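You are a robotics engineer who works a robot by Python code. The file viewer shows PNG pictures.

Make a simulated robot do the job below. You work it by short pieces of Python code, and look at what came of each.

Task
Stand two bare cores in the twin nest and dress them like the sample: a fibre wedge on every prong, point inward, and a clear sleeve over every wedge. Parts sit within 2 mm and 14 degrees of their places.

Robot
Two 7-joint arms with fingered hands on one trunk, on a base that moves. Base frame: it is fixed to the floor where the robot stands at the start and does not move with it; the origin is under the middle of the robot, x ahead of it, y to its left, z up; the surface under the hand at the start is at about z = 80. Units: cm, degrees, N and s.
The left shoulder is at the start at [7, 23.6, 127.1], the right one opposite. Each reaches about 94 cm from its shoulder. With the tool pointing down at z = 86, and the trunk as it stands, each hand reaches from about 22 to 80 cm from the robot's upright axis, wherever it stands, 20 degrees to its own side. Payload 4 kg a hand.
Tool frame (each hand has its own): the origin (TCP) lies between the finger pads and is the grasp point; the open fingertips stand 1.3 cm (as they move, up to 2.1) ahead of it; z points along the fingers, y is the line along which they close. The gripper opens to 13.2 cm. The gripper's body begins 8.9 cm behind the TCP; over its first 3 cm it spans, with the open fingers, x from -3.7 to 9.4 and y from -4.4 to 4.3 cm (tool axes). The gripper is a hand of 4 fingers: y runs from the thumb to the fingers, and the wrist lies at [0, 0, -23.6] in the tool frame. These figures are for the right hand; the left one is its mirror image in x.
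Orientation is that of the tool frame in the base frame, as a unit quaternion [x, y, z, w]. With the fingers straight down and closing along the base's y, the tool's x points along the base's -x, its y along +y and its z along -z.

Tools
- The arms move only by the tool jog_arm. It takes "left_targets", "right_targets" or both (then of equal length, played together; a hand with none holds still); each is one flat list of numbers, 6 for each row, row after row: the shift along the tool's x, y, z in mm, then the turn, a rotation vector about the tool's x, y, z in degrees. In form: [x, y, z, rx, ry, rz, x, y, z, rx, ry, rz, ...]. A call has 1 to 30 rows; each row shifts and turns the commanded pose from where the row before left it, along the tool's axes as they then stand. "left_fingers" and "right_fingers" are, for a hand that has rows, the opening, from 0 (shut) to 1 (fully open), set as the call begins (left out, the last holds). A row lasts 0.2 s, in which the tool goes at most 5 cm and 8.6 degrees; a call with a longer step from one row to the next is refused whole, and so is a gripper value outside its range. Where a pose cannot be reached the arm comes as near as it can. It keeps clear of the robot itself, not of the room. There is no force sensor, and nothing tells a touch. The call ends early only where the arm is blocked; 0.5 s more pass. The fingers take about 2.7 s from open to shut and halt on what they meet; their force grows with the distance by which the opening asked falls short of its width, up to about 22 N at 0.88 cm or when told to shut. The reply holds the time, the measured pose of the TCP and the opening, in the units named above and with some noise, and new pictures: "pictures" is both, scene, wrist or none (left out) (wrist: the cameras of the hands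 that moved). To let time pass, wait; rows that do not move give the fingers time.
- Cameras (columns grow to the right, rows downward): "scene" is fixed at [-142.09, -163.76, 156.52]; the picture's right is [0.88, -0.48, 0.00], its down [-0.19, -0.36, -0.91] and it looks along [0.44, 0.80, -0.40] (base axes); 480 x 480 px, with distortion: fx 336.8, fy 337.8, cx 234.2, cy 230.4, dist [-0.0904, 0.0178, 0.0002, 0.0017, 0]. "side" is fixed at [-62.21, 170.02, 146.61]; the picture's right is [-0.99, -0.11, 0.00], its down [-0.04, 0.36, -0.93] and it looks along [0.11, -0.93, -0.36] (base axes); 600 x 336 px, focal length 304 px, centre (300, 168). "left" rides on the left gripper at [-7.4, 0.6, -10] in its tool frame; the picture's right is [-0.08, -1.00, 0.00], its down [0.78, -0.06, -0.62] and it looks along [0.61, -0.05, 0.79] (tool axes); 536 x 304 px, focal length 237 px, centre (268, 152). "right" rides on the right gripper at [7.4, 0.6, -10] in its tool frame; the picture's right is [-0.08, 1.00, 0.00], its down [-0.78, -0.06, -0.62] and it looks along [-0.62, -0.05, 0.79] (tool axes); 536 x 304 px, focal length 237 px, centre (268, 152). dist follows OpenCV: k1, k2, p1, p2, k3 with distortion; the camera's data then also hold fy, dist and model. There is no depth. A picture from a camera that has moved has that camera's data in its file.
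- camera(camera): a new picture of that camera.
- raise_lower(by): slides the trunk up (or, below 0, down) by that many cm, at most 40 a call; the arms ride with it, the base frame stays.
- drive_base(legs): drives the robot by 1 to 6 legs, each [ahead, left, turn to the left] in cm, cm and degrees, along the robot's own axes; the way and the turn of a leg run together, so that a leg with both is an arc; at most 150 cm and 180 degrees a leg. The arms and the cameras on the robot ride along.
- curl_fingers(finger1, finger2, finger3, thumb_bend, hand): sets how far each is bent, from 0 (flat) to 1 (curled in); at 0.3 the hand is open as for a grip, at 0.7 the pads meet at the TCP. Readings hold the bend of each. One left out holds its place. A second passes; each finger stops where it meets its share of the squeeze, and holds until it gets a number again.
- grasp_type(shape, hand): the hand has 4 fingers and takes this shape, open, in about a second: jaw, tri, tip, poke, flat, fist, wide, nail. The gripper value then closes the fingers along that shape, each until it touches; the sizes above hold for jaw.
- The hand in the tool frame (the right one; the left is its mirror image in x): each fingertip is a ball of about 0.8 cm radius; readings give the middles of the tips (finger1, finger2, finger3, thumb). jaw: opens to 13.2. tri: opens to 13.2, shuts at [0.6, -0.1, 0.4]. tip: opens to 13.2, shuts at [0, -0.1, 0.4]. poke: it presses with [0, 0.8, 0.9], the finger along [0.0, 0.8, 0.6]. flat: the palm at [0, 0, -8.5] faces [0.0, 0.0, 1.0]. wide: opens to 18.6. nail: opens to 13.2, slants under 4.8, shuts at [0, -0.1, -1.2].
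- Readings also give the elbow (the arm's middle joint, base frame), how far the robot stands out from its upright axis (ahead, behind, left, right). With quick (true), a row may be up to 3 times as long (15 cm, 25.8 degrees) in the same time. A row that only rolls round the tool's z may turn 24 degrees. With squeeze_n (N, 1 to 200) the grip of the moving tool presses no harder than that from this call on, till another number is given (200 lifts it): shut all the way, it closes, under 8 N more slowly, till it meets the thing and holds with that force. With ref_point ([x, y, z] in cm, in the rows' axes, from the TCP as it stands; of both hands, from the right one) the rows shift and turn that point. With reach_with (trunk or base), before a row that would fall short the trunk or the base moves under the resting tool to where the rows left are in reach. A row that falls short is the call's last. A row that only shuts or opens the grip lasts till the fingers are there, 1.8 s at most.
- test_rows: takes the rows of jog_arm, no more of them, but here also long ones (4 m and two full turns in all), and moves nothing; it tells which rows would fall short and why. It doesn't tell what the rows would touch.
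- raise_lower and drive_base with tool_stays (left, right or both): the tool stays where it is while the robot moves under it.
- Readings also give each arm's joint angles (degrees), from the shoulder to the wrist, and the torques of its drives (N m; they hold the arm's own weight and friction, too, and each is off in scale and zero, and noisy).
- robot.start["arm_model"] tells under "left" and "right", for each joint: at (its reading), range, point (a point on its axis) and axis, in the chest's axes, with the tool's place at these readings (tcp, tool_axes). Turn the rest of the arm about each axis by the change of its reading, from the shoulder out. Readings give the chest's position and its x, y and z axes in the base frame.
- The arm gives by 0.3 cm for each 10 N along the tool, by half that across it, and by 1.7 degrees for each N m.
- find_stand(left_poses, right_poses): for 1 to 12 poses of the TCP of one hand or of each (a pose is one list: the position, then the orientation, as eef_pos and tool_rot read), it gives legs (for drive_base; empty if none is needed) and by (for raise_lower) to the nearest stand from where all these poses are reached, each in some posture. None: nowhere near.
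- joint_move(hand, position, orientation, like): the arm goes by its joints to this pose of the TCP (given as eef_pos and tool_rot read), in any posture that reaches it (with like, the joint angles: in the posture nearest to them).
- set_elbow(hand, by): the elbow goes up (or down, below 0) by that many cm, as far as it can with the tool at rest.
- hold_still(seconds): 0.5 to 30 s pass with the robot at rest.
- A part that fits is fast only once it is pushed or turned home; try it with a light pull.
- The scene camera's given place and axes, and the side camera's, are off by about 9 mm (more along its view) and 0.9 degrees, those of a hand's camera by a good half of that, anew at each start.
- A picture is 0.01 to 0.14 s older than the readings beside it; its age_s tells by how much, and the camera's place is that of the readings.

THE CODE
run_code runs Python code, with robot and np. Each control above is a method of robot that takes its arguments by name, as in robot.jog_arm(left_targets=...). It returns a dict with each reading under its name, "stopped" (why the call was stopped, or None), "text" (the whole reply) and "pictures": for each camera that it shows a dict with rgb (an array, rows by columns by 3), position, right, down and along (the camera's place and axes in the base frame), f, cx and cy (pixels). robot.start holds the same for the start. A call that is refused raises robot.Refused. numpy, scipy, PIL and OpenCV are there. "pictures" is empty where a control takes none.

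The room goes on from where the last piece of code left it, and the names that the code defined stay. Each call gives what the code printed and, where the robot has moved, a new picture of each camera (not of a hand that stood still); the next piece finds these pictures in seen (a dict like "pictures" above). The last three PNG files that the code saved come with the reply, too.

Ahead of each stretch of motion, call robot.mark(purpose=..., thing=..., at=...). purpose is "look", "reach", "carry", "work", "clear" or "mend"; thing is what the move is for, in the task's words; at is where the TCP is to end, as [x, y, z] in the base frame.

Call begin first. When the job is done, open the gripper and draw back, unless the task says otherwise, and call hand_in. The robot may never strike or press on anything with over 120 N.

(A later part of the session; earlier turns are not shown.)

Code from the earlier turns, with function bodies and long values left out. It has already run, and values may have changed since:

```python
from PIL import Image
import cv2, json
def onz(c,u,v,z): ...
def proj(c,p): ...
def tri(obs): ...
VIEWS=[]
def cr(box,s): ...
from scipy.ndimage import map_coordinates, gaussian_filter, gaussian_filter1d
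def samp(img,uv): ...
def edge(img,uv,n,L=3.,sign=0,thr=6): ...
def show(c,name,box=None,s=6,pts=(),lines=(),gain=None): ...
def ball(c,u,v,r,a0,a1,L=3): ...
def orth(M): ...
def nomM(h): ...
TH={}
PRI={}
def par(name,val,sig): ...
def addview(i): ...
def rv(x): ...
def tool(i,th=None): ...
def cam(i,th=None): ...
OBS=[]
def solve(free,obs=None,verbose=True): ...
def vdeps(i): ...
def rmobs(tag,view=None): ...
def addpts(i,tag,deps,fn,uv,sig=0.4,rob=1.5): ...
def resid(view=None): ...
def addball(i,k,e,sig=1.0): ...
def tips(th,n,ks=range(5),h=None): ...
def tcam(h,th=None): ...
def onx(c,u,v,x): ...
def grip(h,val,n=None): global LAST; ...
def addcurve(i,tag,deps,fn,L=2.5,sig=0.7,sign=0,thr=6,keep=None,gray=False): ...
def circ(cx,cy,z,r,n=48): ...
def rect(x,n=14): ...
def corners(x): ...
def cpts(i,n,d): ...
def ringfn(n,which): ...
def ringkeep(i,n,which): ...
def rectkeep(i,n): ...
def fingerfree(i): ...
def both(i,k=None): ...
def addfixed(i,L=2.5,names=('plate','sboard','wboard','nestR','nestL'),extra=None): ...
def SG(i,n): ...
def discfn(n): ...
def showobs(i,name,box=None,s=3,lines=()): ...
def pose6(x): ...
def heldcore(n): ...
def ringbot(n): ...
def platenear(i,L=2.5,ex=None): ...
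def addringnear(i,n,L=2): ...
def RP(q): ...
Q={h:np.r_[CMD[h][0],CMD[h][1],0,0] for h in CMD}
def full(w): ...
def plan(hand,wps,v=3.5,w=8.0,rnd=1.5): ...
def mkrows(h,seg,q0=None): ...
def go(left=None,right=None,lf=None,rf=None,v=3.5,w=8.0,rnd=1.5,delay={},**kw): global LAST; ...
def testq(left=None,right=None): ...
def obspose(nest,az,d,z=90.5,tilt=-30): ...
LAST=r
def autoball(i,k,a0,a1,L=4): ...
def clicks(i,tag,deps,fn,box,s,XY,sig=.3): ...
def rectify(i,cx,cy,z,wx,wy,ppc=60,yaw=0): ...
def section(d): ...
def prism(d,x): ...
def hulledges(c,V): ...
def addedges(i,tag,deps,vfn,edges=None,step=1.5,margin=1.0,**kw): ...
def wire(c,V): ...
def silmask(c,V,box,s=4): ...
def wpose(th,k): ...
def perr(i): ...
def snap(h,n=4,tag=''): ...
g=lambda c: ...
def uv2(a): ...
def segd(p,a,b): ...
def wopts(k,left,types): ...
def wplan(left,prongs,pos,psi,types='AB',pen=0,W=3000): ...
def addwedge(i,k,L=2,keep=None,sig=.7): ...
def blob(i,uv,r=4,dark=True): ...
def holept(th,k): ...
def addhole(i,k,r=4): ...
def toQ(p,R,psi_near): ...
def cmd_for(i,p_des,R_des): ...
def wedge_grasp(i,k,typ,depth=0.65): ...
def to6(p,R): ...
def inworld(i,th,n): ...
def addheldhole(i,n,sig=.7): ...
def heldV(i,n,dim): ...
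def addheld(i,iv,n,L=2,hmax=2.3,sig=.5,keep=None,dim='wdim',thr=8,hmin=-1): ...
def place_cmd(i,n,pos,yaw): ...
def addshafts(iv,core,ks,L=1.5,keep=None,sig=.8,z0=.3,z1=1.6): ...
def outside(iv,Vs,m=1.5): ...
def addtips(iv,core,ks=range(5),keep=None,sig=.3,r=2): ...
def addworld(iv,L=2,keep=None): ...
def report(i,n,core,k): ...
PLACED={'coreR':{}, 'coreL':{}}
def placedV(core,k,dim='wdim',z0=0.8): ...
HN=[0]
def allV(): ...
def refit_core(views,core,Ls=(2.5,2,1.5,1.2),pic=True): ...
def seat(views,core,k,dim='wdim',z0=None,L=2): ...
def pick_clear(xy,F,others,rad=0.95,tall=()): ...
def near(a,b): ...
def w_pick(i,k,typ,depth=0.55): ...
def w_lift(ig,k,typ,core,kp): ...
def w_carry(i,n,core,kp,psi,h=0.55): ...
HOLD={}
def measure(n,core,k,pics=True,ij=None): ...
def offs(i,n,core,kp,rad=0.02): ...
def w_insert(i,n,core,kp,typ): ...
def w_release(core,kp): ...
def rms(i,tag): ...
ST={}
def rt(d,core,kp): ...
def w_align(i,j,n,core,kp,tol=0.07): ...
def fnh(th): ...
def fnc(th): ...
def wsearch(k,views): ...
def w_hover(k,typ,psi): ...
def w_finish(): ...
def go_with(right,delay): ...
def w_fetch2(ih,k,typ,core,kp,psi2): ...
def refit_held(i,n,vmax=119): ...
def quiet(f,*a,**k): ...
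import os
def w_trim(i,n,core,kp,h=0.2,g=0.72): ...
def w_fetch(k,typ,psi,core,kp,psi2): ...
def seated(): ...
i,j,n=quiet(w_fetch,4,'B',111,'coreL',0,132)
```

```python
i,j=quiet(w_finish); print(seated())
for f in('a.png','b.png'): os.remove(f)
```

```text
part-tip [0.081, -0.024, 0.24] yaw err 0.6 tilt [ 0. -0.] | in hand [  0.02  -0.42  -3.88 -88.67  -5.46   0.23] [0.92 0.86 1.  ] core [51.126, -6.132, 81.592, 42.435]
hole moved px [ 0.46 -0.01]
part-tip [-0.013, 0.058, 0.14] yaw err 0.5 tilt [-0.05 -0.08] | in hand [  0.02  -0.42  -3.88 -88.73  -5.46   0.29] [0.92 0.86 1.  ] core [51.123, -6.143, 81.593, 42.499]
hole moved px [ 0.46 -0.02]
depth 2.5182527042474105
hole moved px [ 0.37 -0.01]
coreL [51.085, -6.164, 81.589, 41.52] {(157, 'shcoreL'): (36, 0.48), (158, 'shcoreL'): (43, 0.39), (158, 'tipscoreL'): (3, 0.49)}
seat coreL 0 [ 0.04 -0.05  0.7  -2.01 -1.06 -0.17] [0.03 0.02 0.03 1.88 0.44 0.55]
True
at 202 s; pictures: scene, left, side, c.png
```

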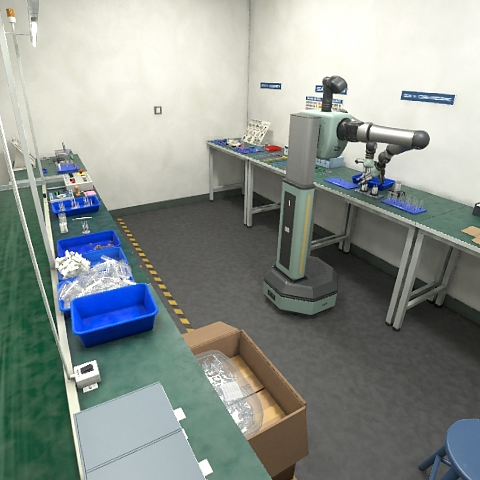

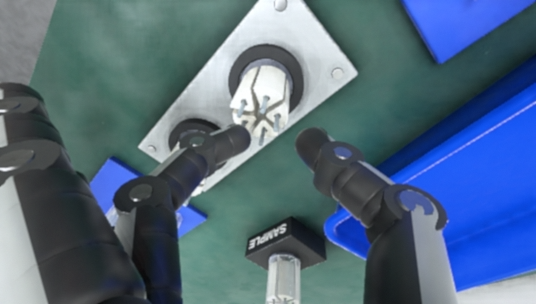

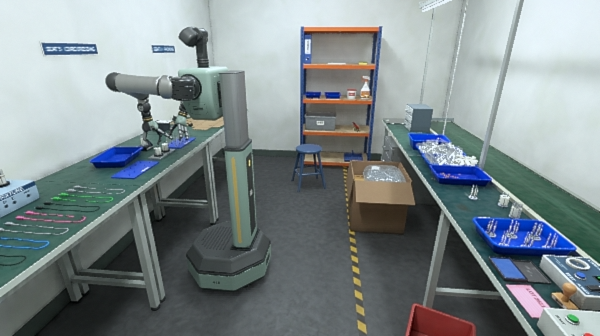

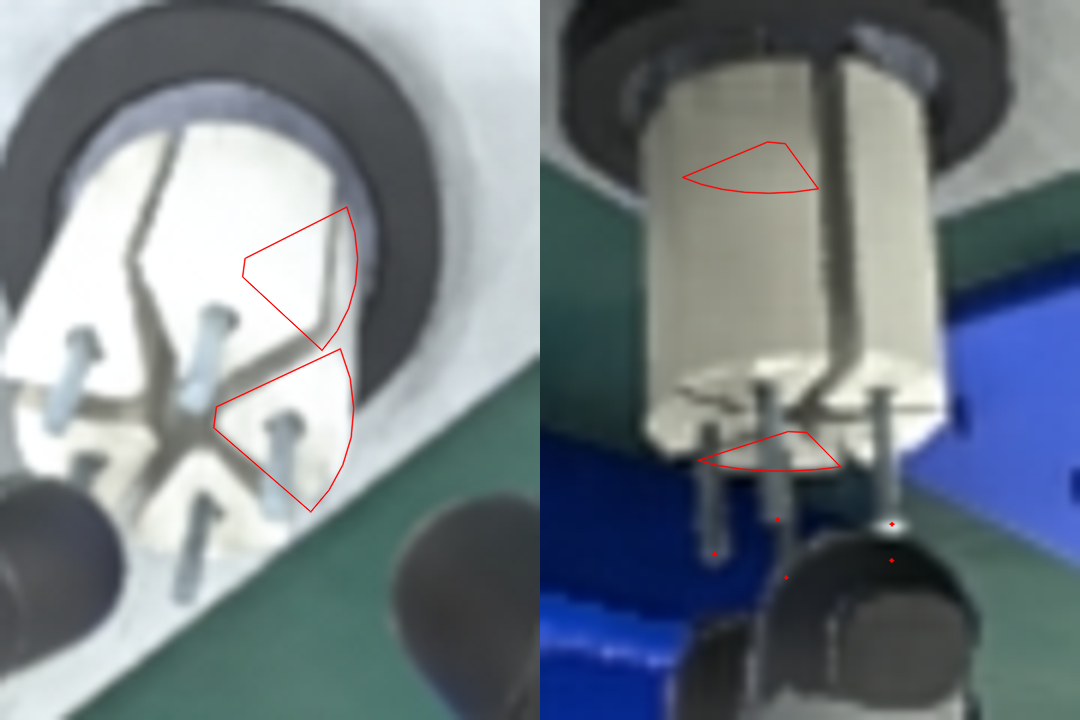

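```python
sb=TH['sboard']; ex=uv2(sb[3]); ey=uv2(sb[3]+90)
SB=[sb[:2]+ex*(-2.22+6*(k//5))+ey*(10-5*(k%5)) for k in range(10)]
print(np.array(SB))
c11=cam(11)
for p in [(528,347),(483,290),(578,318),(520,45),(595,81)]:
    print(onz(c11,p[0]/3,p[1]/3,87.7 if p[1]>200 else 80.7))
print(tri([(c11,528/3,347/3),(cam(0),*cr((50,40),7)(1118,440)),(cam(2),590/3,153/3)]),tri([(c11,528/3,347/3),(cam(0),*cr((50,40),7)(1222,492)),(cam(2),638/3,187/3)]))
ims=[rectify(k,53.5,-38.25,87.7,10,25,60) for k in (0,2)]
for im in ims:
    for p in SB: cv2.circle(im,(int((12.5-(p[1]+38.25))*60),int((5-(p[0]-53.5))*60)),3,(255,0,0),-1)
Image.fromarray(np.vstack(ims)).save('a.png')
show(c11,'b.png',(0,0,220,150),7)
```

```text
[[ 50.33 -28.26]
 [ 50.43 -33.26]
 [ 50.54 -38.26]
 [ 50.64 -43.25]
 [ 50.75 -48.25]
 [ 56.33 -28.13]
 [ 56.43 -33.13]
 [ 56.54 -38.13]
 [ 56.64 -43.13]
 [ 56.75 -48.13]]
[ 50.8  -27.86  87.7 ]
[ 49.72 -29.63  87.7 ]
[ 49.1  -27.95  87.7 ]
[ 50.14 -29.35  80.7 ]
[ 49.52 -27.71  80.7 ]
[ 49.49 -28.84  88.66] [ 51.23 -27.64  87.46]
at 202 s; pictures: a.png, b.png
```

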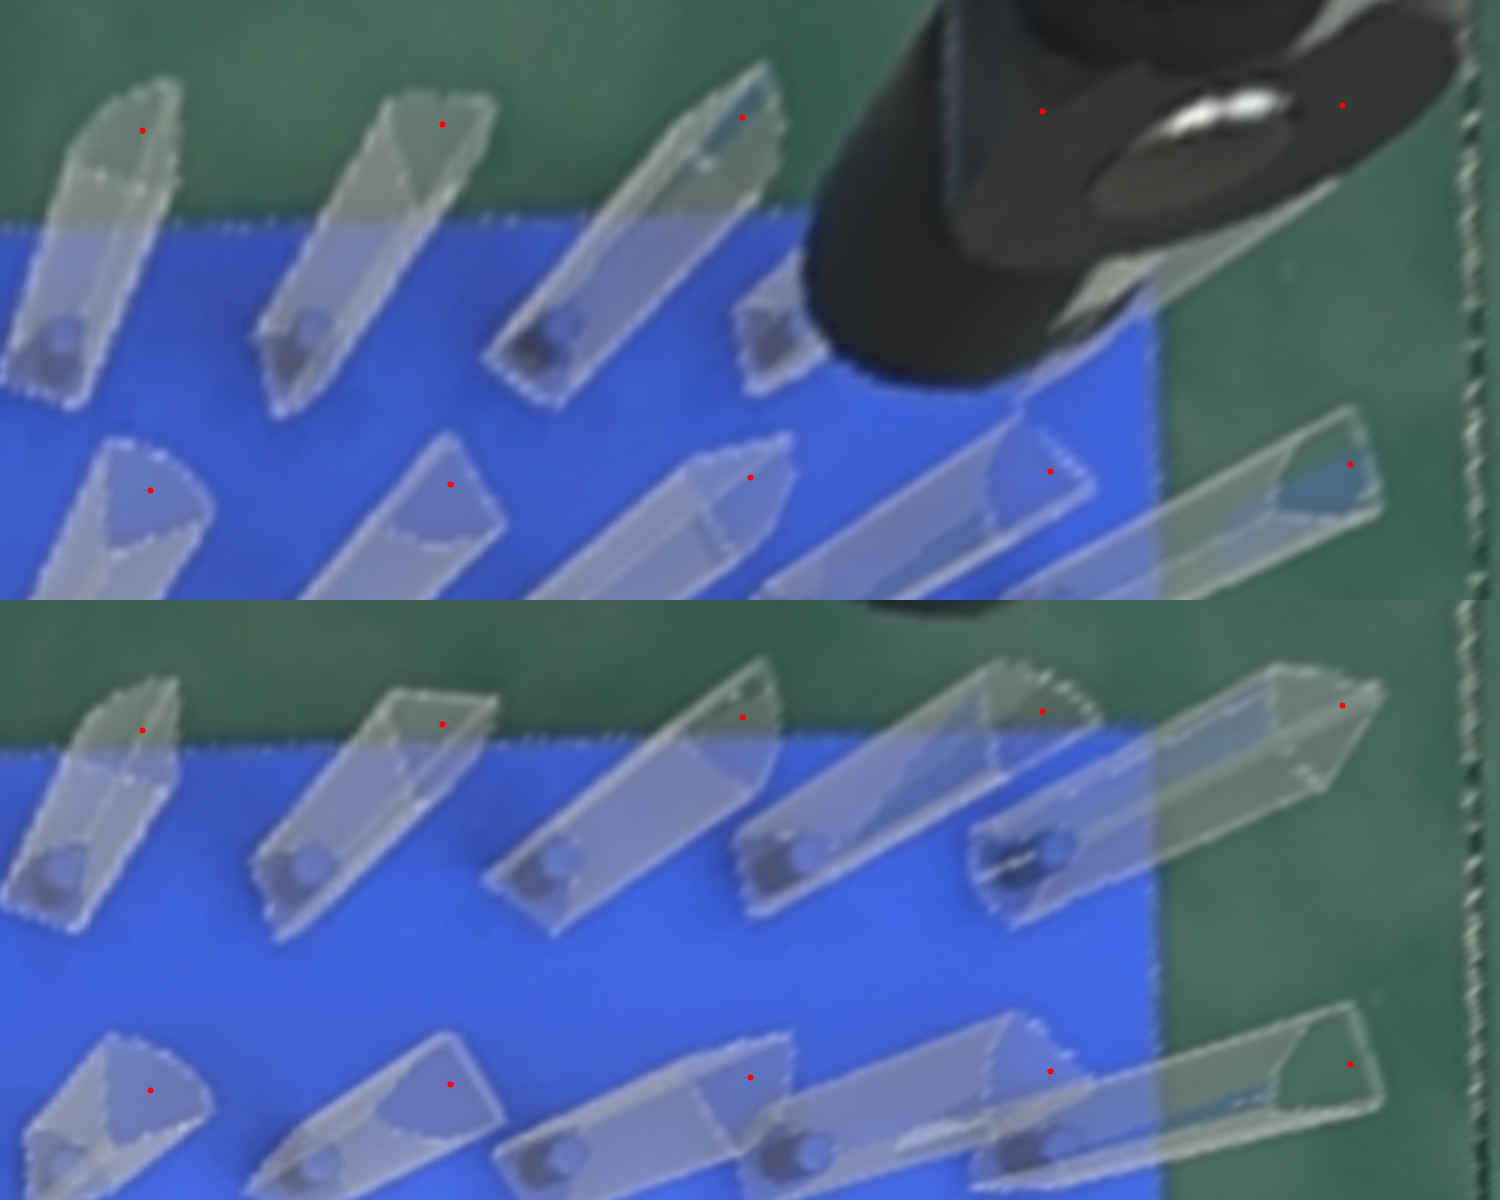

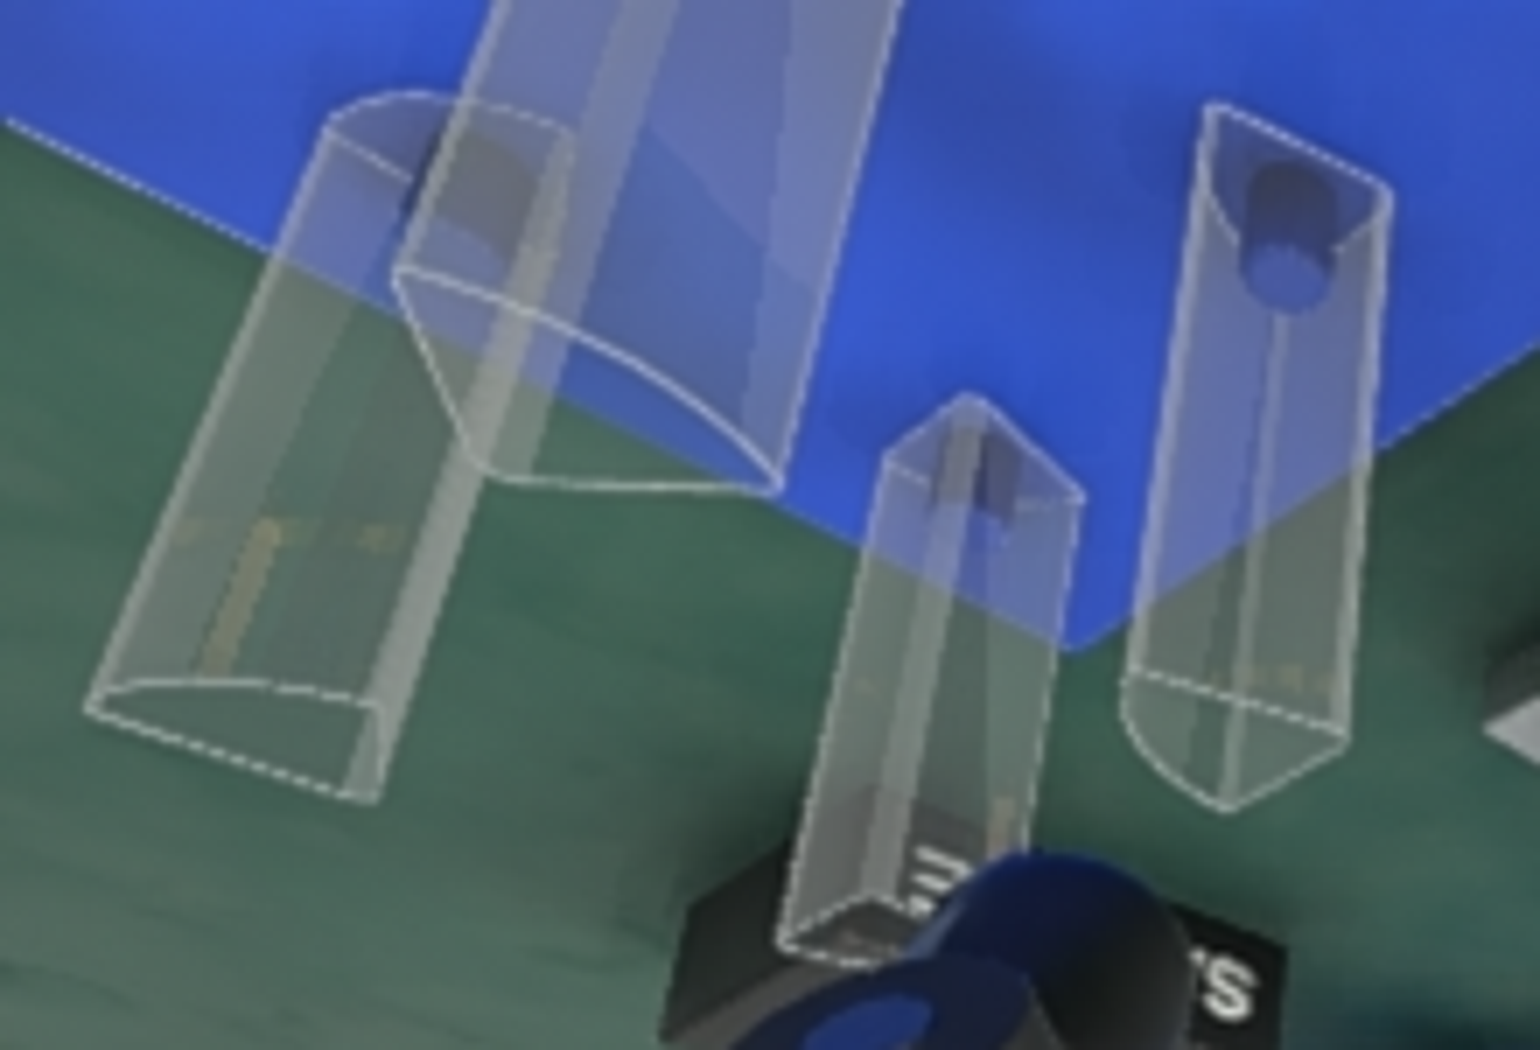

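```python
def ridge(img,uv,n,L=2.,thr=4):
    ts=np.arange(-L-2,L+2.01,.125); t=np.stack([-n[:,1],n[:,0]],1)
    pr=sum(samp(img,uv[:,None]+ts[None,:,None]*n[:,None]+k*t[:,None]) for k in (-1.2,-.6,0,.6,1.2))/5
    g=-gaussian_filter1d(pr,4,axis=1,order=2)*64; g[:,:16]=0; g[:,-16:]=0
    i=g.argmax(1);s=g.max(1);k=np.arange(len(i));a,b,cc=g[k,i-1],g[k,i],g[k,np.minimum(i+1,len(ts)-1)]
    off=0.5*(a-cc)/np.minimum(a-2*b+cc,-1e-9); ok=(s>thr)&(i>16)&(i<len(ts)-17)
    return uv+(ts[i]+off*.125)[:,None]*n,s,ok
def addrim(iv,tag,deps,vfn,which='t',L=2,sig=.6,thr=5,keep=None,step=1.5):
    rmobs(tag,iv); c=cam(iv); V=vfn(TH); m=len(V)//2; uv=proj(c,V); A=[];B=[];T=[]
    for w in which:
        o=m if w=='t' else 0
        for k in range(m):
            a,b=o+k,o+(k+1)%m; Ln=np.linalg.norm(uv[a]-uv[b]); arc=2<=k<m-1; mg=0.2 if (arc and 2<k<m-2) else (0.8 if arc else 1.5)
            if Ln<2*mg+.2: continue
            nn=max(1,int((Ln-2*mg)/step+.5))
            for t in ((np.arange(nn)+.5)/nn*(Ln-2*mg)+mg)/Ln: A.append(a);B.append(b);T.append(t)
    A=np.array(A,int);B=np.array(B,int);T=np.array(T)[:,None]
    P=V[A]+T*(V[B]-V[A]); p=proj(c,P); d=uv[B]-uv[A]; d/=np.linalg.norm(d,axis=1)[:,None]; n=np.c_[d[:,1],-d[:,0]]
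    ok=(p[:,0]>4)&(p[:,0]<532)&(p[:,1]>3)&(p[:,1]<301)
    if keep is not None: ok&=keep(p,P)
    if ok.sum()==0: return 0
    img=c['rgb'].astype(float)@np.array([.6,.35,.05]); e,s,o2=ridge(img,p[ok],n[ok],L,thr); id_=np.where(ok)[0][o2]; e=e[o2]
    if len(e)==0: return 0
    A,B,T,n=A[id_],B[id_],T[id_],n[id_]
    def fn(th,c):
        V=vfn(th); return ((proj(c,V[A]+T*(V[B]-V[A]))-e)*n).sum(1)
    OBS.append(dict(view=iv,tag=tag,deps=vdeps(iv)+deps,sig=sig,e=e,fn=fn,rob=.5)); return len(e)
par('sdim',[0.2,0.02,2.0,6.9],np.array([.1,.05,.1,.3]))
for k,a in enumerate([-42,180,-112,80,52,38,-125,-85,-25,-8]): par('s%d'%k,[*SB[k],a],np.array([.3,.3,20]))
def spose(th,k): x=th['s%d'%k]; return [x[0],x[1],th['sboard'][2],x[2],0,0]
def sV(k): return lambda th:prism(th['sdim'],spose(th,k))
def addsleeve(iv,k,L=2,sig=.6,keep=None,sil=True):
    d=['s%d'%k,'sdim','sboard']
    addrim(iv,'s%dr'%k,d,sV(k),'tb' if iv==11 else 't',L,sig,keep=both(iv,keep))
    if sil: addedges(iv,'s%de'%k,d,sV(k),L=L,sig=sig*2,keep=both(iv,keep),thr=6)
for L in (4,3,2,1.5,1.2):
    for k in range(10):
        for iv in (0,2): addsleeve(iv,k,min(L,2.2))
        if k in(0,1,5,6): addsleeve(11,k,L*1.3,sil=False)
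    solve(['sdim']+['s%d'%k for k in range(10)]+['v11','v0','v2'],verbose=L==1.2)
a=show(cam(11),None,(0,0,220,150),7,lines=[sum([wire(cam(11),sV(k)(TH))[:2] for k in(0,1,5,6)],[])])
b=show(cam(2),None,(20,20,240,130),7,lines=[sum([wire(cam(2),sV(k)(TH))[:2] for k in range(10)],[])])
Image.fromarray(a).save('a.png');Image.fromarray(b).save('b.png')
```

```text
sdim [0.142, 0.018, 1.988, 6.57] +- [0.04 0.02 0.03 0.01]
s0 [50.32, -28.213, -34.477] +- [0.03 0.02 0.67]
s1 [50.425, -33.234, 175.549] +- [0.04 0.01 0.46]
s2 [50.534, -38.266, -112.343] +- [0.02 0.04 1.23]
s3 [50.665, -43.288, 81.179] +- [0.02 0.04 1.05]
s4 [50.759, -48.329, 55.791] +- [0.03 0.04 1.3 ]
s5 [56.342, -28.097, 35.466] +- [0.03 0.03 1.01]
s6 [56.452, -33.109, -127.224] +- [0.03 0.03 0.64]
s7 [56.531, -38.134, -93.505] +- [0.02 0.04 1.67]
s8 [56.678, -43.18, -25.86] +- [0.04 0.03 1.69]
s9 [56.724, -48.095, -13.016] +- [0.05 0.04 2.49]
at 202 s; pictures: a.png, b.png
```

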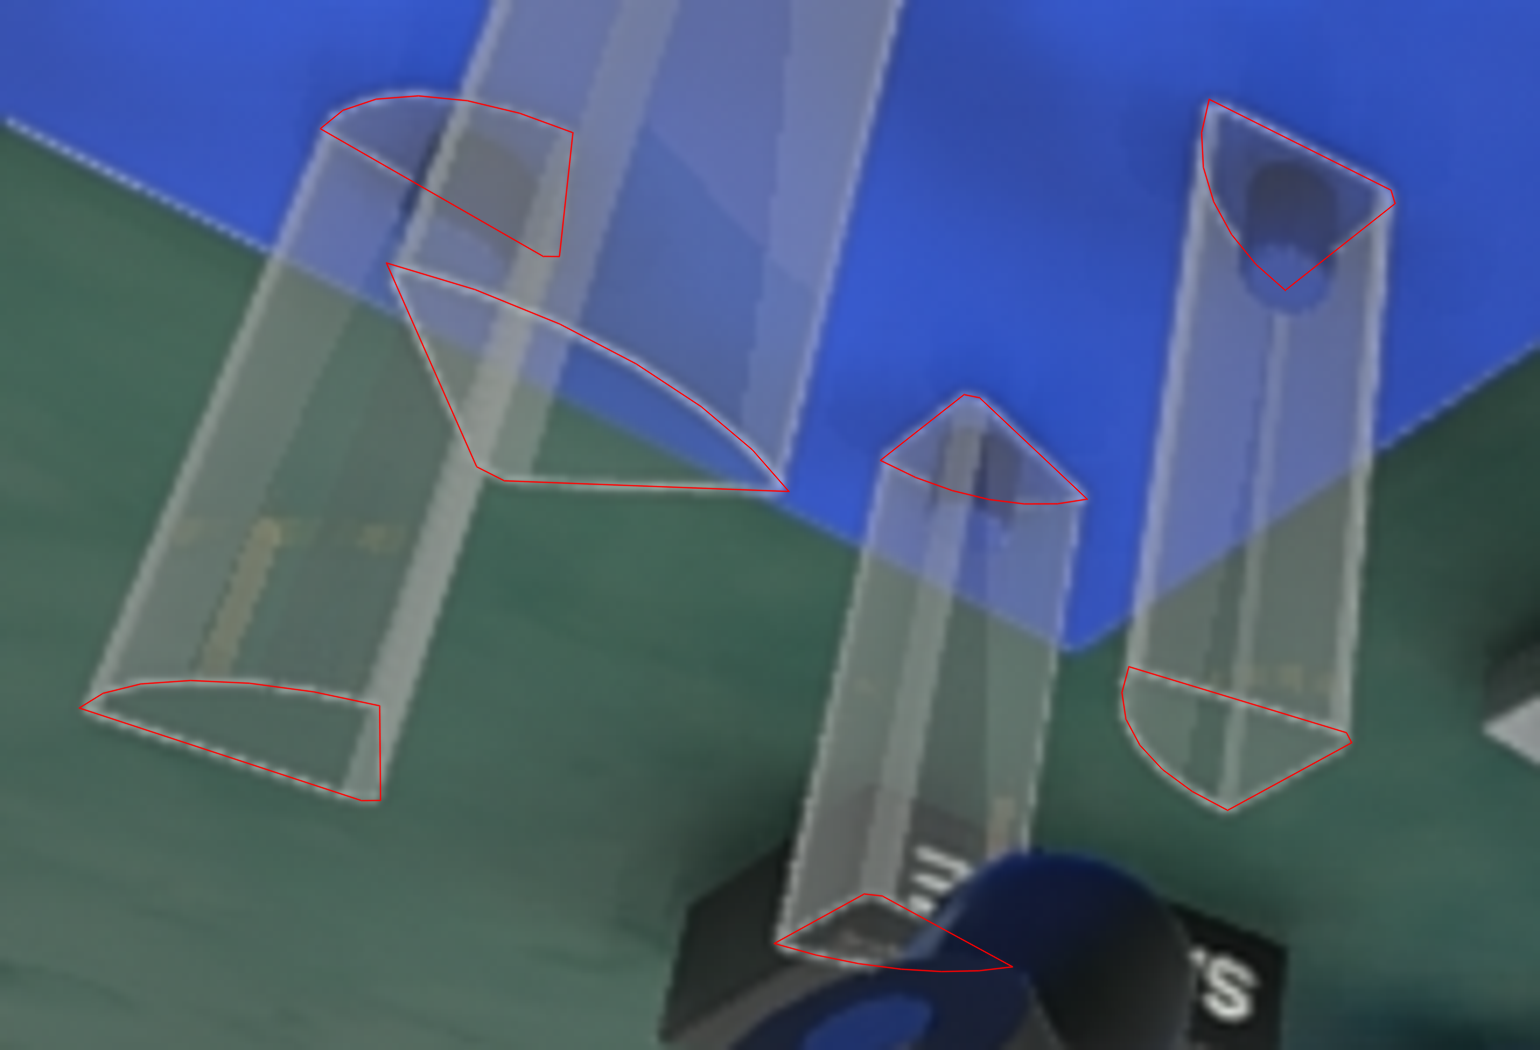

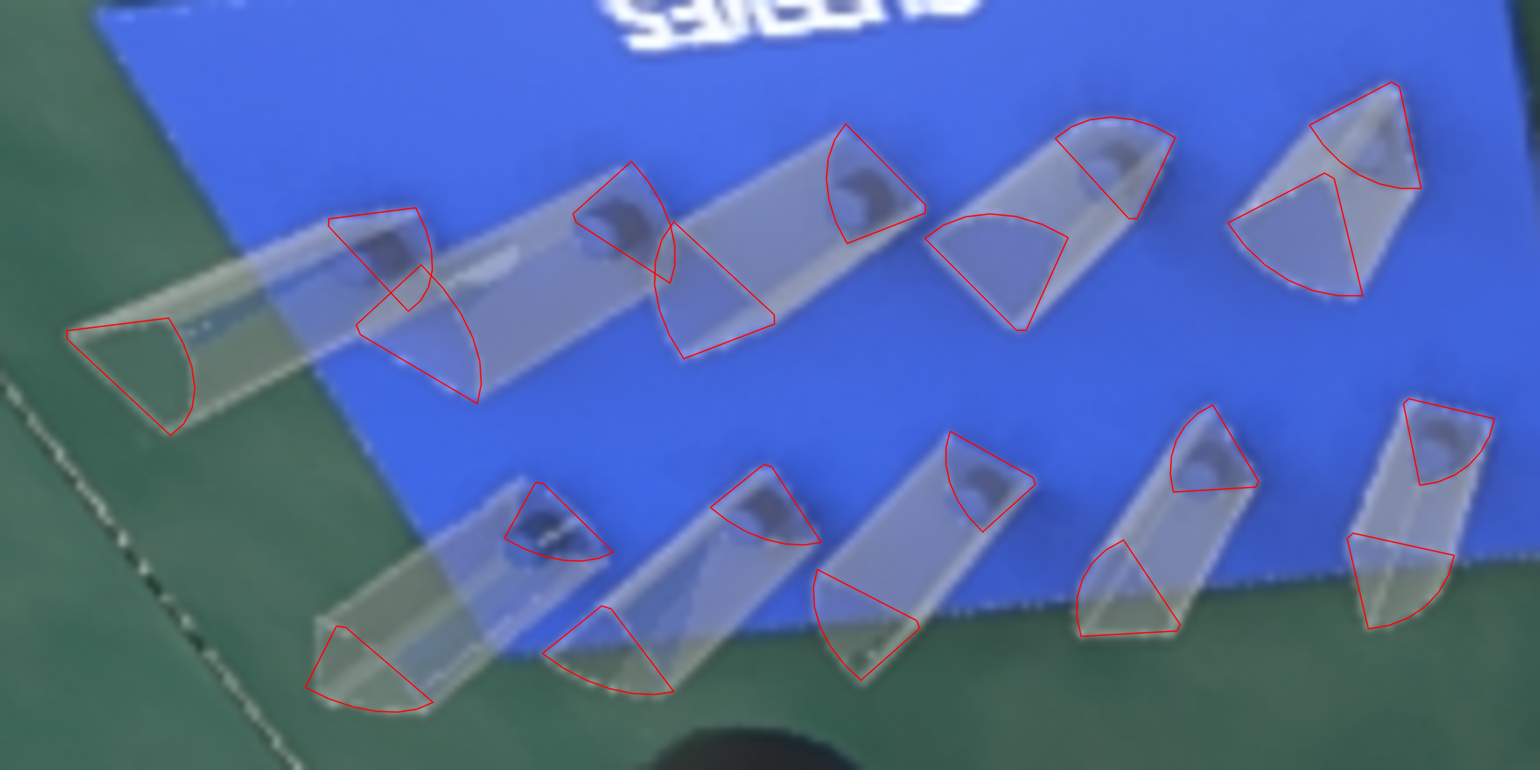

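```python
def ssearch(k,views):
    x0=TH['s%d'%k].copy(); res=[]
    for a in range(0,360,20):
        TH['s%d'%k][:]=[*SB[k],a]; PRI['s%d'%k]=(TH['s%d'%k].copy(),np.array([.08,.08,20]))
        for L in (2.5,1.5):
            for iv in views: addsleeve(iv,k,L)
            ob=[o for o in OBS if o['tag'] in('s%dr'%k,'s%de'%k) and o['view'] in views]
            solve(['s%d'%k],obs=ob,verbose=False)
        r=np.concatenate([o['fn'](TH,cam(o['view'])) for o in ob]); res.append((int((np.abs(r)<.4).sum()),round(float(TH['s%d'%k][2]%360),1),TH['s%d'%k].copy()))
    res.sort(key=lambda t:-t[0]); out=[]
    for t in res:
        if all(abs((t[1]-u[1]+180)%360-180)>20 for u in out): out.append(t)
    TH['s%d'%k][:]=out[0][2]; PRI['s%d'%k]=(TH['s%d'%k].copy(),np.array([.08,.08,8])); print(k,'was',x0,[t[:2] for t in out[:3]])
for k in (9,8,7,4,3,2): ssearch(k,[0,2] if k<8 else [2])
WT=4.70
for core in PLACED:
    for k in range(5): par('t%s%d'%(core,k),[0.05,0,0],np.array([.06,.06,6]))
def topV(core,k):
    def vfn(th):
        x=th['t%s%d'%(core,k)]; a=th[core][3]+72*k; t=tips(th,core,[k],h=WT-th['wdim'][3])[0]
        return prism(th['wdim'],[*(t[:2]+x[0]*uv2(a)+x[1]*uv2(a+90)),t[2],a+x[2],0,0])
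    return vfn
def addtop(iv,core,k,L=2,keep=None,sig=.7,thr=7):
    vfn=topV(core,k); c=cam(iv); T5=tips(TH,core); T0=tips(TH,core,h=WT)
    a,b=proj(c,T5),proj(c,T0)
    def kp(uv,P):
        ok=np.array([all(segd(q,a[m],b[m])>3.6*16/np.linalg.norm(c['position']-T5[m]) for m in range(5)) for q in uv])
        return ok&(keep(uv,P) if keep else True)
    V=vfn(TH); m=len(V)//2; E=[(m+q,m+(q+1)%m) for q in range(m)]
    uv=proj(c,V[m:]); area=np.sum(uv[:,0]*np.roll(uv[:,1],-1)-uv[:,1]*np.roll(uv[:,0],-1))
    return addedges(iv,'t%s%d'%(core,k),['t%s%d'%(core,k),core],vfn,edges=lambda c,V,E0:E,L=L,keep=both(iv,kp),sign=-np.sign(area),thr=thr,sig=sig,step=1.2,margin=1.5)
def fit_tops(views,core,ks=range(5),keep=None,freecore=False):
    for k in ks: n='t%s%d'%(core,k); PRI[n]=(TH[n].copy()*[.5,.5,.5]+[.025,0,0],np.array([.06,.06,6]))
    for L in (2.2,1.5,1.2):
        for iv in views:
            for k in ks: addtop(iv,core,k,L*(1 if VIEWS[iv]['q'][5]**2<100 else .6),keep=keep(iv) if keep else None)
        ns=['t%s%d'%(core,k) for k in ks]
        s=solve(ns,obs=[o for o in OBS if o['view'] in views and o['tag'] in ns],verbose=False)
    for k in ks: n='t%s%d'%(core,k); print(n,TH[n],'+-',s[n],[rms(iv,n)[0] for iv in views])
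def showtops(iv,core,s=9,w=32):
    m=proj(cam(iv),tips(TH,core,h=WT).mean(0))[0].astype(int)
    return show(cam(iv),None,(m[0]-w,m[1]-w,m[0]+w,m[1]+w),s,lines=[[wire(cam(iv),topV(core,k)(TH))[1] for k in range(5)]])
fit_tops([95,111],'coreR'); fit_tops([157],'coreL')
Image.fromarray(np.hstack([showtops(95,'coreR',8),showtops(111,'coreR',8),showtops(157,'coreL',8)])).save('a.png')
```

```text
9 was [ 56.72 -48.1  -13.02] [(71, 111.6), (52, 4.8), (50, 296.4)]
8 was [ 56.68 -43.18 -25.86] [(65, 334.0), (58, 88.3), (54, 224.2)]
7 was [ 56.53 -38.13 -93.51] [(113, 266.5), (110, 18.5), (81, 159.2)]
4 was [ 50.76 -48.33  55.79] [(151, 56.1), (134, 166.0), (93, 306.8)]
3 was [ 50.67 -43.29  81.18] [(142, 81.2), (97, 192.6), (97, 223.9)]
2 was [  50.53  -38.27 -112.34] [(123, 247.7), (114, 3.7), (75, 111.1)]
tcoreR0 [0.02 0.01 7.44] +- [0.01 0.01 0.73] [42, 48]
tcoreR1 [ 0.    0.06 -4.09] +- [0.01 0.01 1.07] [12, 38]
tcoreR2 [0.08 0.02 0.52] +- [0.01 0.01 1.11] [23, 50]
tcoreR3 [-0.01  0.1  -2.08] +- [0.01 0.01 1.31] [28, 27]
tcoreR4 [0.1  0.   3.19] +- [0.01 0.01 0.67] [52, 50]
tcoreL0 [0.04 0.03 4.15] +- [0.01 0.01 1.38] [38]
tcoreL1 [ 0.03 -0.01  3.82] +- [0.01 0.01 1.24] [33]
tcoreL2 [ 0.02 -0.01 -4.59] +- [0.01 0.01 1.14] [38]
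tcoreL3 [-0.01  0.04 -3.93] +- [0.02 0.02 2.17] [17]
tcoreL4 [ 0.05  0.04 -8.04] +- [0.02 0.02 2.78] [19]
at 202 s; pictures: a.png
```

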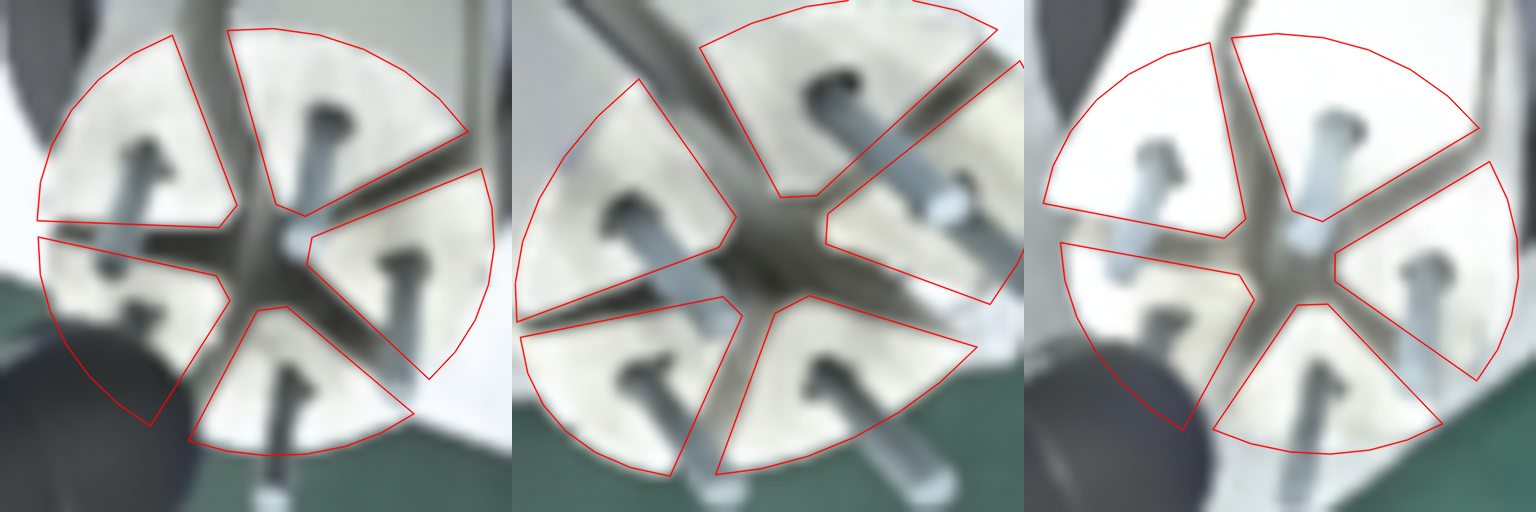

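```python
def splan(left,prongs,pos,psi,first='coreR',W=2500):
    beam=[(0,tuple(left),tuple(prongs),pos,psi,())]
    opts={}
    for k in left:
        opts[k]=[]
        for t in 'AB':
            F=TH['s%d'%k][2]+(180 if t=='B' else 0)
            if pick_clear(TH['s%d'%k][:2],F,[],tall=[(TH['nestR'],2.1),(np.array([69,-20.4]),2.2)])>0.7:
                opts[k]+=[(t,ps) for ps in F-90+360*np.arange(-2,2) if -55<ps<235]
    for step in range(len(left)):
        nb={}
        for cost,lf,pg,pos,psi,hist in beam:
            n=first if any(p[0]==first for p in pg) else pg[0][0]
            for k in lf:
                xy=TH['s%d'%k][:2]
                for t,ps in opts[k]:
                    c1=max(np.linalg.norm(xy-pos)/3.3,abs(ps-psi)/8)+abs(ps-psi)/40
                    for p in pg:
                        if p[0]!=n: continue
                        F=TH[n][3]+72*p[1]+(180 if t=='B' else 0)
                        if abs((F-120+180)%360-180)<27: continue
                        for p2 in F-90+360*np.arange(-2,2):
                            if not -70<p2<232: continue
                            c=cost+c1+max(np.linalg.norm(xy-TH[n][:2])/3.3,abs(p2-ps)/8)+abs(p2-ps)/40
                            key=(tuple(j for j in lf if j!=k),tuple(q for q in pg if q!=p),round(p2))
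                            if key not in nb or nb[key][0]>c: nb[key]=(c,key[0],key[1],TH[n][:2],p2,hist+((k,t,round(ps),p,round(p2)),))
        beam=sorted(nb.values(),key=lambda b:b[0])[:W]
        if not beam: print('dead at',step); return None
    return beam[0][0],beam[0][-1]
PG=[(n,k) for n in('coreR','coreL') for k in range(5)]
res=splan(range(10),PG,Q['right'][:2],60); print(res[0]); [print(' ',h) for h in res[1]]
def obsposeL(nest,az=120,d=13,z=91.0): return [*(TH[nest]+d*uv2(az)),z,az,0,30]
print(RP(full(obsposeL('nestR'))).apply([0,0,1]))
for nest in('nestR','nestL'):
    o=obsposeL(nest); t=TH[nest]
    print(nest,np.array(o),testq(left=[[51,-5,92,131]]+[o]*8,right=[[48,-30,92,60],[50,-35,92,60],[t[0],t[1]-1,97,60],[*t,89.5,60],[*t,89.5,-20],[*t,89.5,-65],[*t,89.5,60],[*t,89.5,150],[*t,89.5,230]]))
```

```text
176.03155935847275
  (0, 'B', 56, ('coreR', 4), 86)
  (1, 'A', 86, ('coreR', 2), 122)
  (5, 'B', 125, ('coreR', 0), 158)
  (2, 'A', 158, ('coreR', 3), 194)
  (3, 'B', 171, ('coreR', 1), 230)
  (9, 'B', 202, ('coreL', 1), 204)
  (7, 'A', 176, ('coreL', 3), 168)
  (4, 'B', 146, ('coreL', 0), 132)
  (6, 'A', 143, ('coreL', 2), 96)
  (8, 'B', 64, ('coreL', 4), 60)
[ 0.25 -0.43 -0.87]
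nestR [ 44.76  -3.93  91.   120.     0.    30.  ] every row is in reach
nestL [ 44.57   5.08  91.   120.     0.    30.  ] every row is in reach
at 202 s; pictures: scene, side
```

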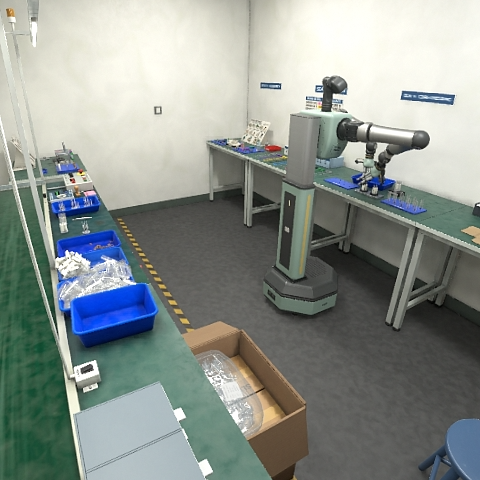

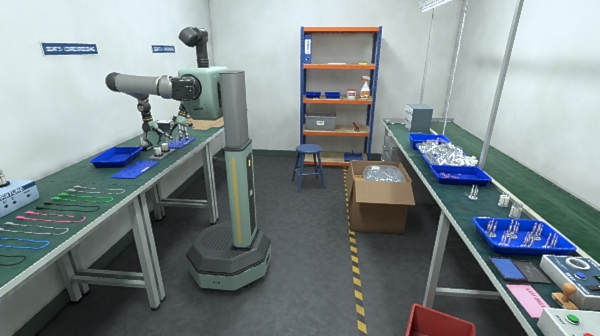

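```python
SLEFT=list(range(10))
def s_hover(k,typ,psi,left=None,lf=None):
    x=TH['s%d'%k]; psi=near(x[2]+(90 if typ=='B' else -90),psi)
    robot.mark(purpose='reach',thing='clear sleeve',at=[float(x[0]),float(x[1]),87.2])
    xy=x[:2]-0.09*uv2(x[2])+[0.06,0]
    p=Q['right'].copy(); p[2]=91.3; t=np.array([*xy,89.4,psi,-4,0]); t1=t.copy(); t1[2]=91.2; t1[1]+=1
    go(right=([(p,1.2)] if Q['right'][2]<91 and Q['right'][5]>-10 else [])+[t1,(t,1.5)],left=left,lf=lf,rf=0.21,v=3.3)
    i=snap('right'); s_fit(i,k); return i
def s_fit(i,k):
    PRI['s%d'%k]=(TH['s%d'%k].copy(),np.array([.08,.08,8]))
    for L in (3,2,1.5,1.2):
        addfixed(i,L=max(L,1.5),names=('sboard','plate'))
        for m in SLEFT:
            uv=proj(cam(i),[[*TH['s%d'%m][:2],87.3]])[0]
            if m==k: addsleeve(i,m,L)
            elif 15<uv[0]<520 and 5<uv[1]<190: addsleeve(i,m,L,sig=1.5,sil=False)
        solve(['v%d'%i,'s%d'%k],obs=[o for o in OBS if o['view']==i],verbose=False)
    print('s',k,TH['s%d'%k],rms(i,'s%dr'%k),rms(i,'s%de'%k)); perr(i)
    show(cam(i),'a.png',(215,50,315,150),6,lines=[wire(cam(i),sV(k)(TH))[:2]])
oRL=obsposeL('nestR'); p=Q['left'].copy(); p[2]=91.3
ih=s_hover(0,'B',56,left=[(p,0.7),(oRL,1.5)],lf=0.8)
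j=snap('left'); show(cam(j),'b.png',s=3); print(LAST['right_fingertips'])
```

```text
left cmd [44.76 -3.93 91.  ] 120.0 err [-0.19  0.1   0.21] rot [0.32 0.24 0.01] grip 10.55 j7 35.7 t 205.2
right cmd [ 50.31 -28.16  89.4 ] 55.5 err [-0.18  0.01  0.07] rot [ 0.02 -0.02 -0.09] grip 2.82 j7 4.6 t 205.2
s 0 [ 50.32 -28.22 -33.79] (58, 0.28069439237579424) (106, 0.4140009685904441)
159 right cmd [-0.09  0.03 -0.  ] read [ 0.08  0.02 -0.07] campl [ 0.04 -0.06  0.  ] rot [ 0.15 -0.03 -0.15]
[[2.28, 10.17, -1.24], [-0.04, 2.04, 0.56], [-2.31, 10.32, -1.35], [-0.05, -2.42, 0.4]]
at 205 s; pictures: scene, right, left, side, a.png, b.png
```

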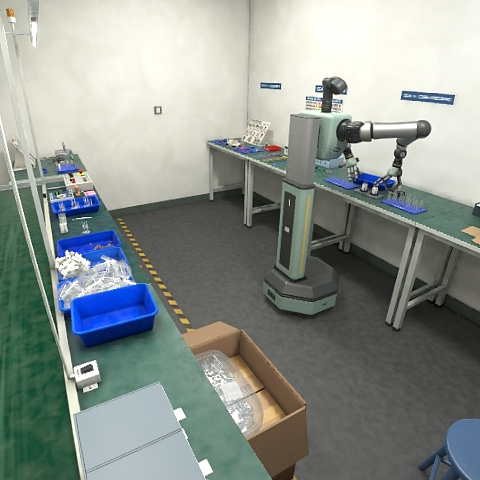

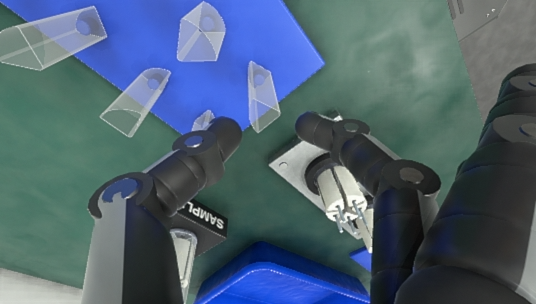

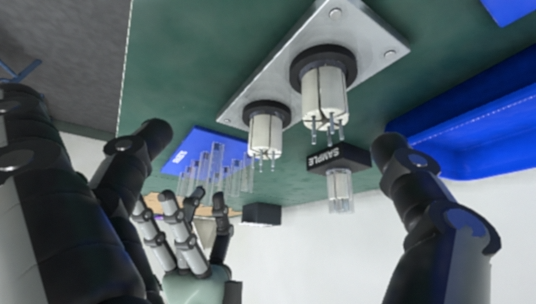

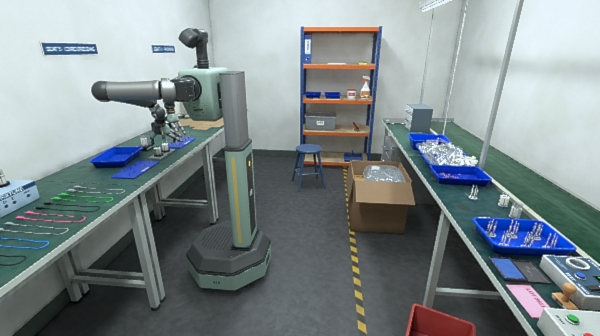

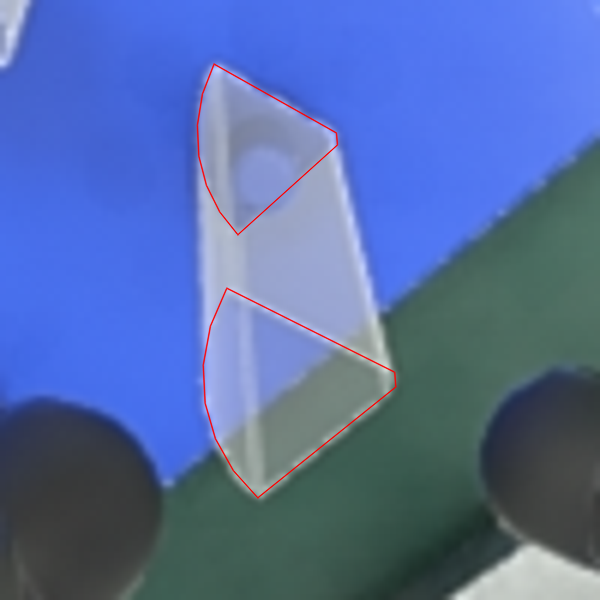

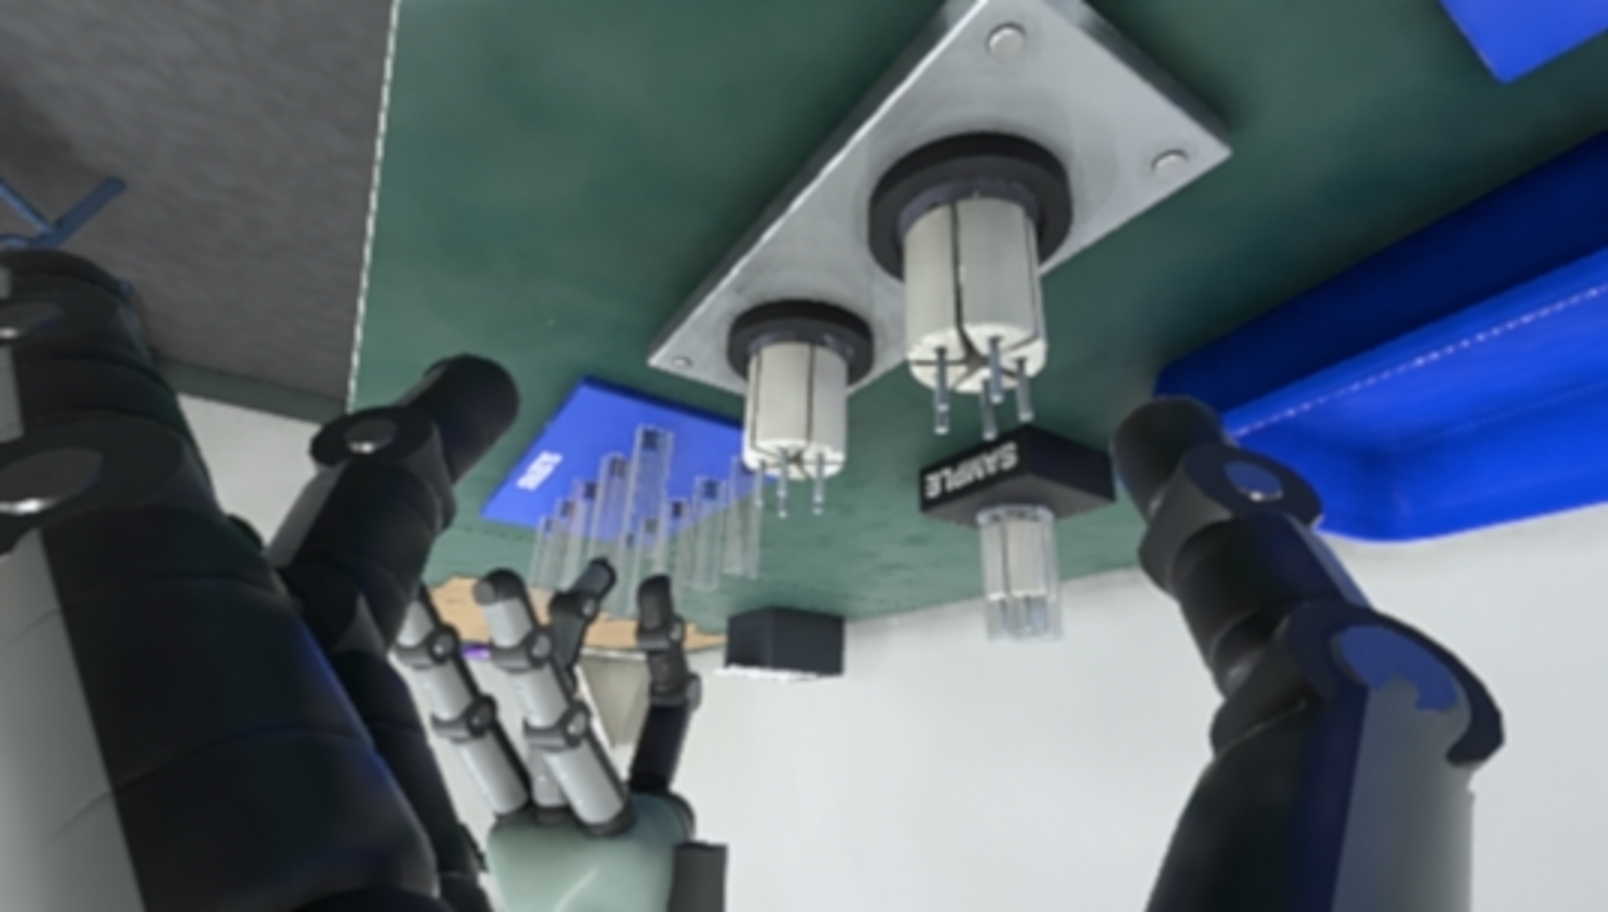

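```python
def s_pick(i,k,typ,depth=0.6):
    x=TH['s%d'%k]; F=x[2]+(180 if typ=='B' else 0); xy=x[:2]-0.09*uv2(x[2])+0.12*uv2(F)
    q=cmd_for(i,[*xy,TH['sboard'][2]+TH['sdim'][3]-depth+0.47],RP([0,0,0,F-90,-4,0])); q[3]=near(q[3],Q['right'][3]); q1=q.copy(); q1[2]+=1.5
    go(right=[(q1,1.2),(q,1.2)],rnd=1)
    r=grip('right',0.0,2); SLEFT.remove(k)
    return snap('right')
ig=s_pick(ih,0,'B')
show(cam(ig),'a.png',(215,60,325,180),8,lines=[wire(cam(ig),sV(0)(TH))[:2]])
```

```text
right cmd [ 50.24 -28.13  87.16] 56.3 err [-0.28  0.11  0.02] rot [ 0.29  0.25 -0.09] grip 2.82 j7 2.9 t 206.2
right cmd [ 50.24 -28.13  87.16] 56.3 err [-0.28  0.12  0.04] rot [ 0.29  0.25 -0.09] grip 1.68 j7 3.0 t 207.5
[-0.01, 1.4, 0.5] [0.0, -1.82, 0.28] None
at 208 s; pictures: scene, right, side, a.png
```

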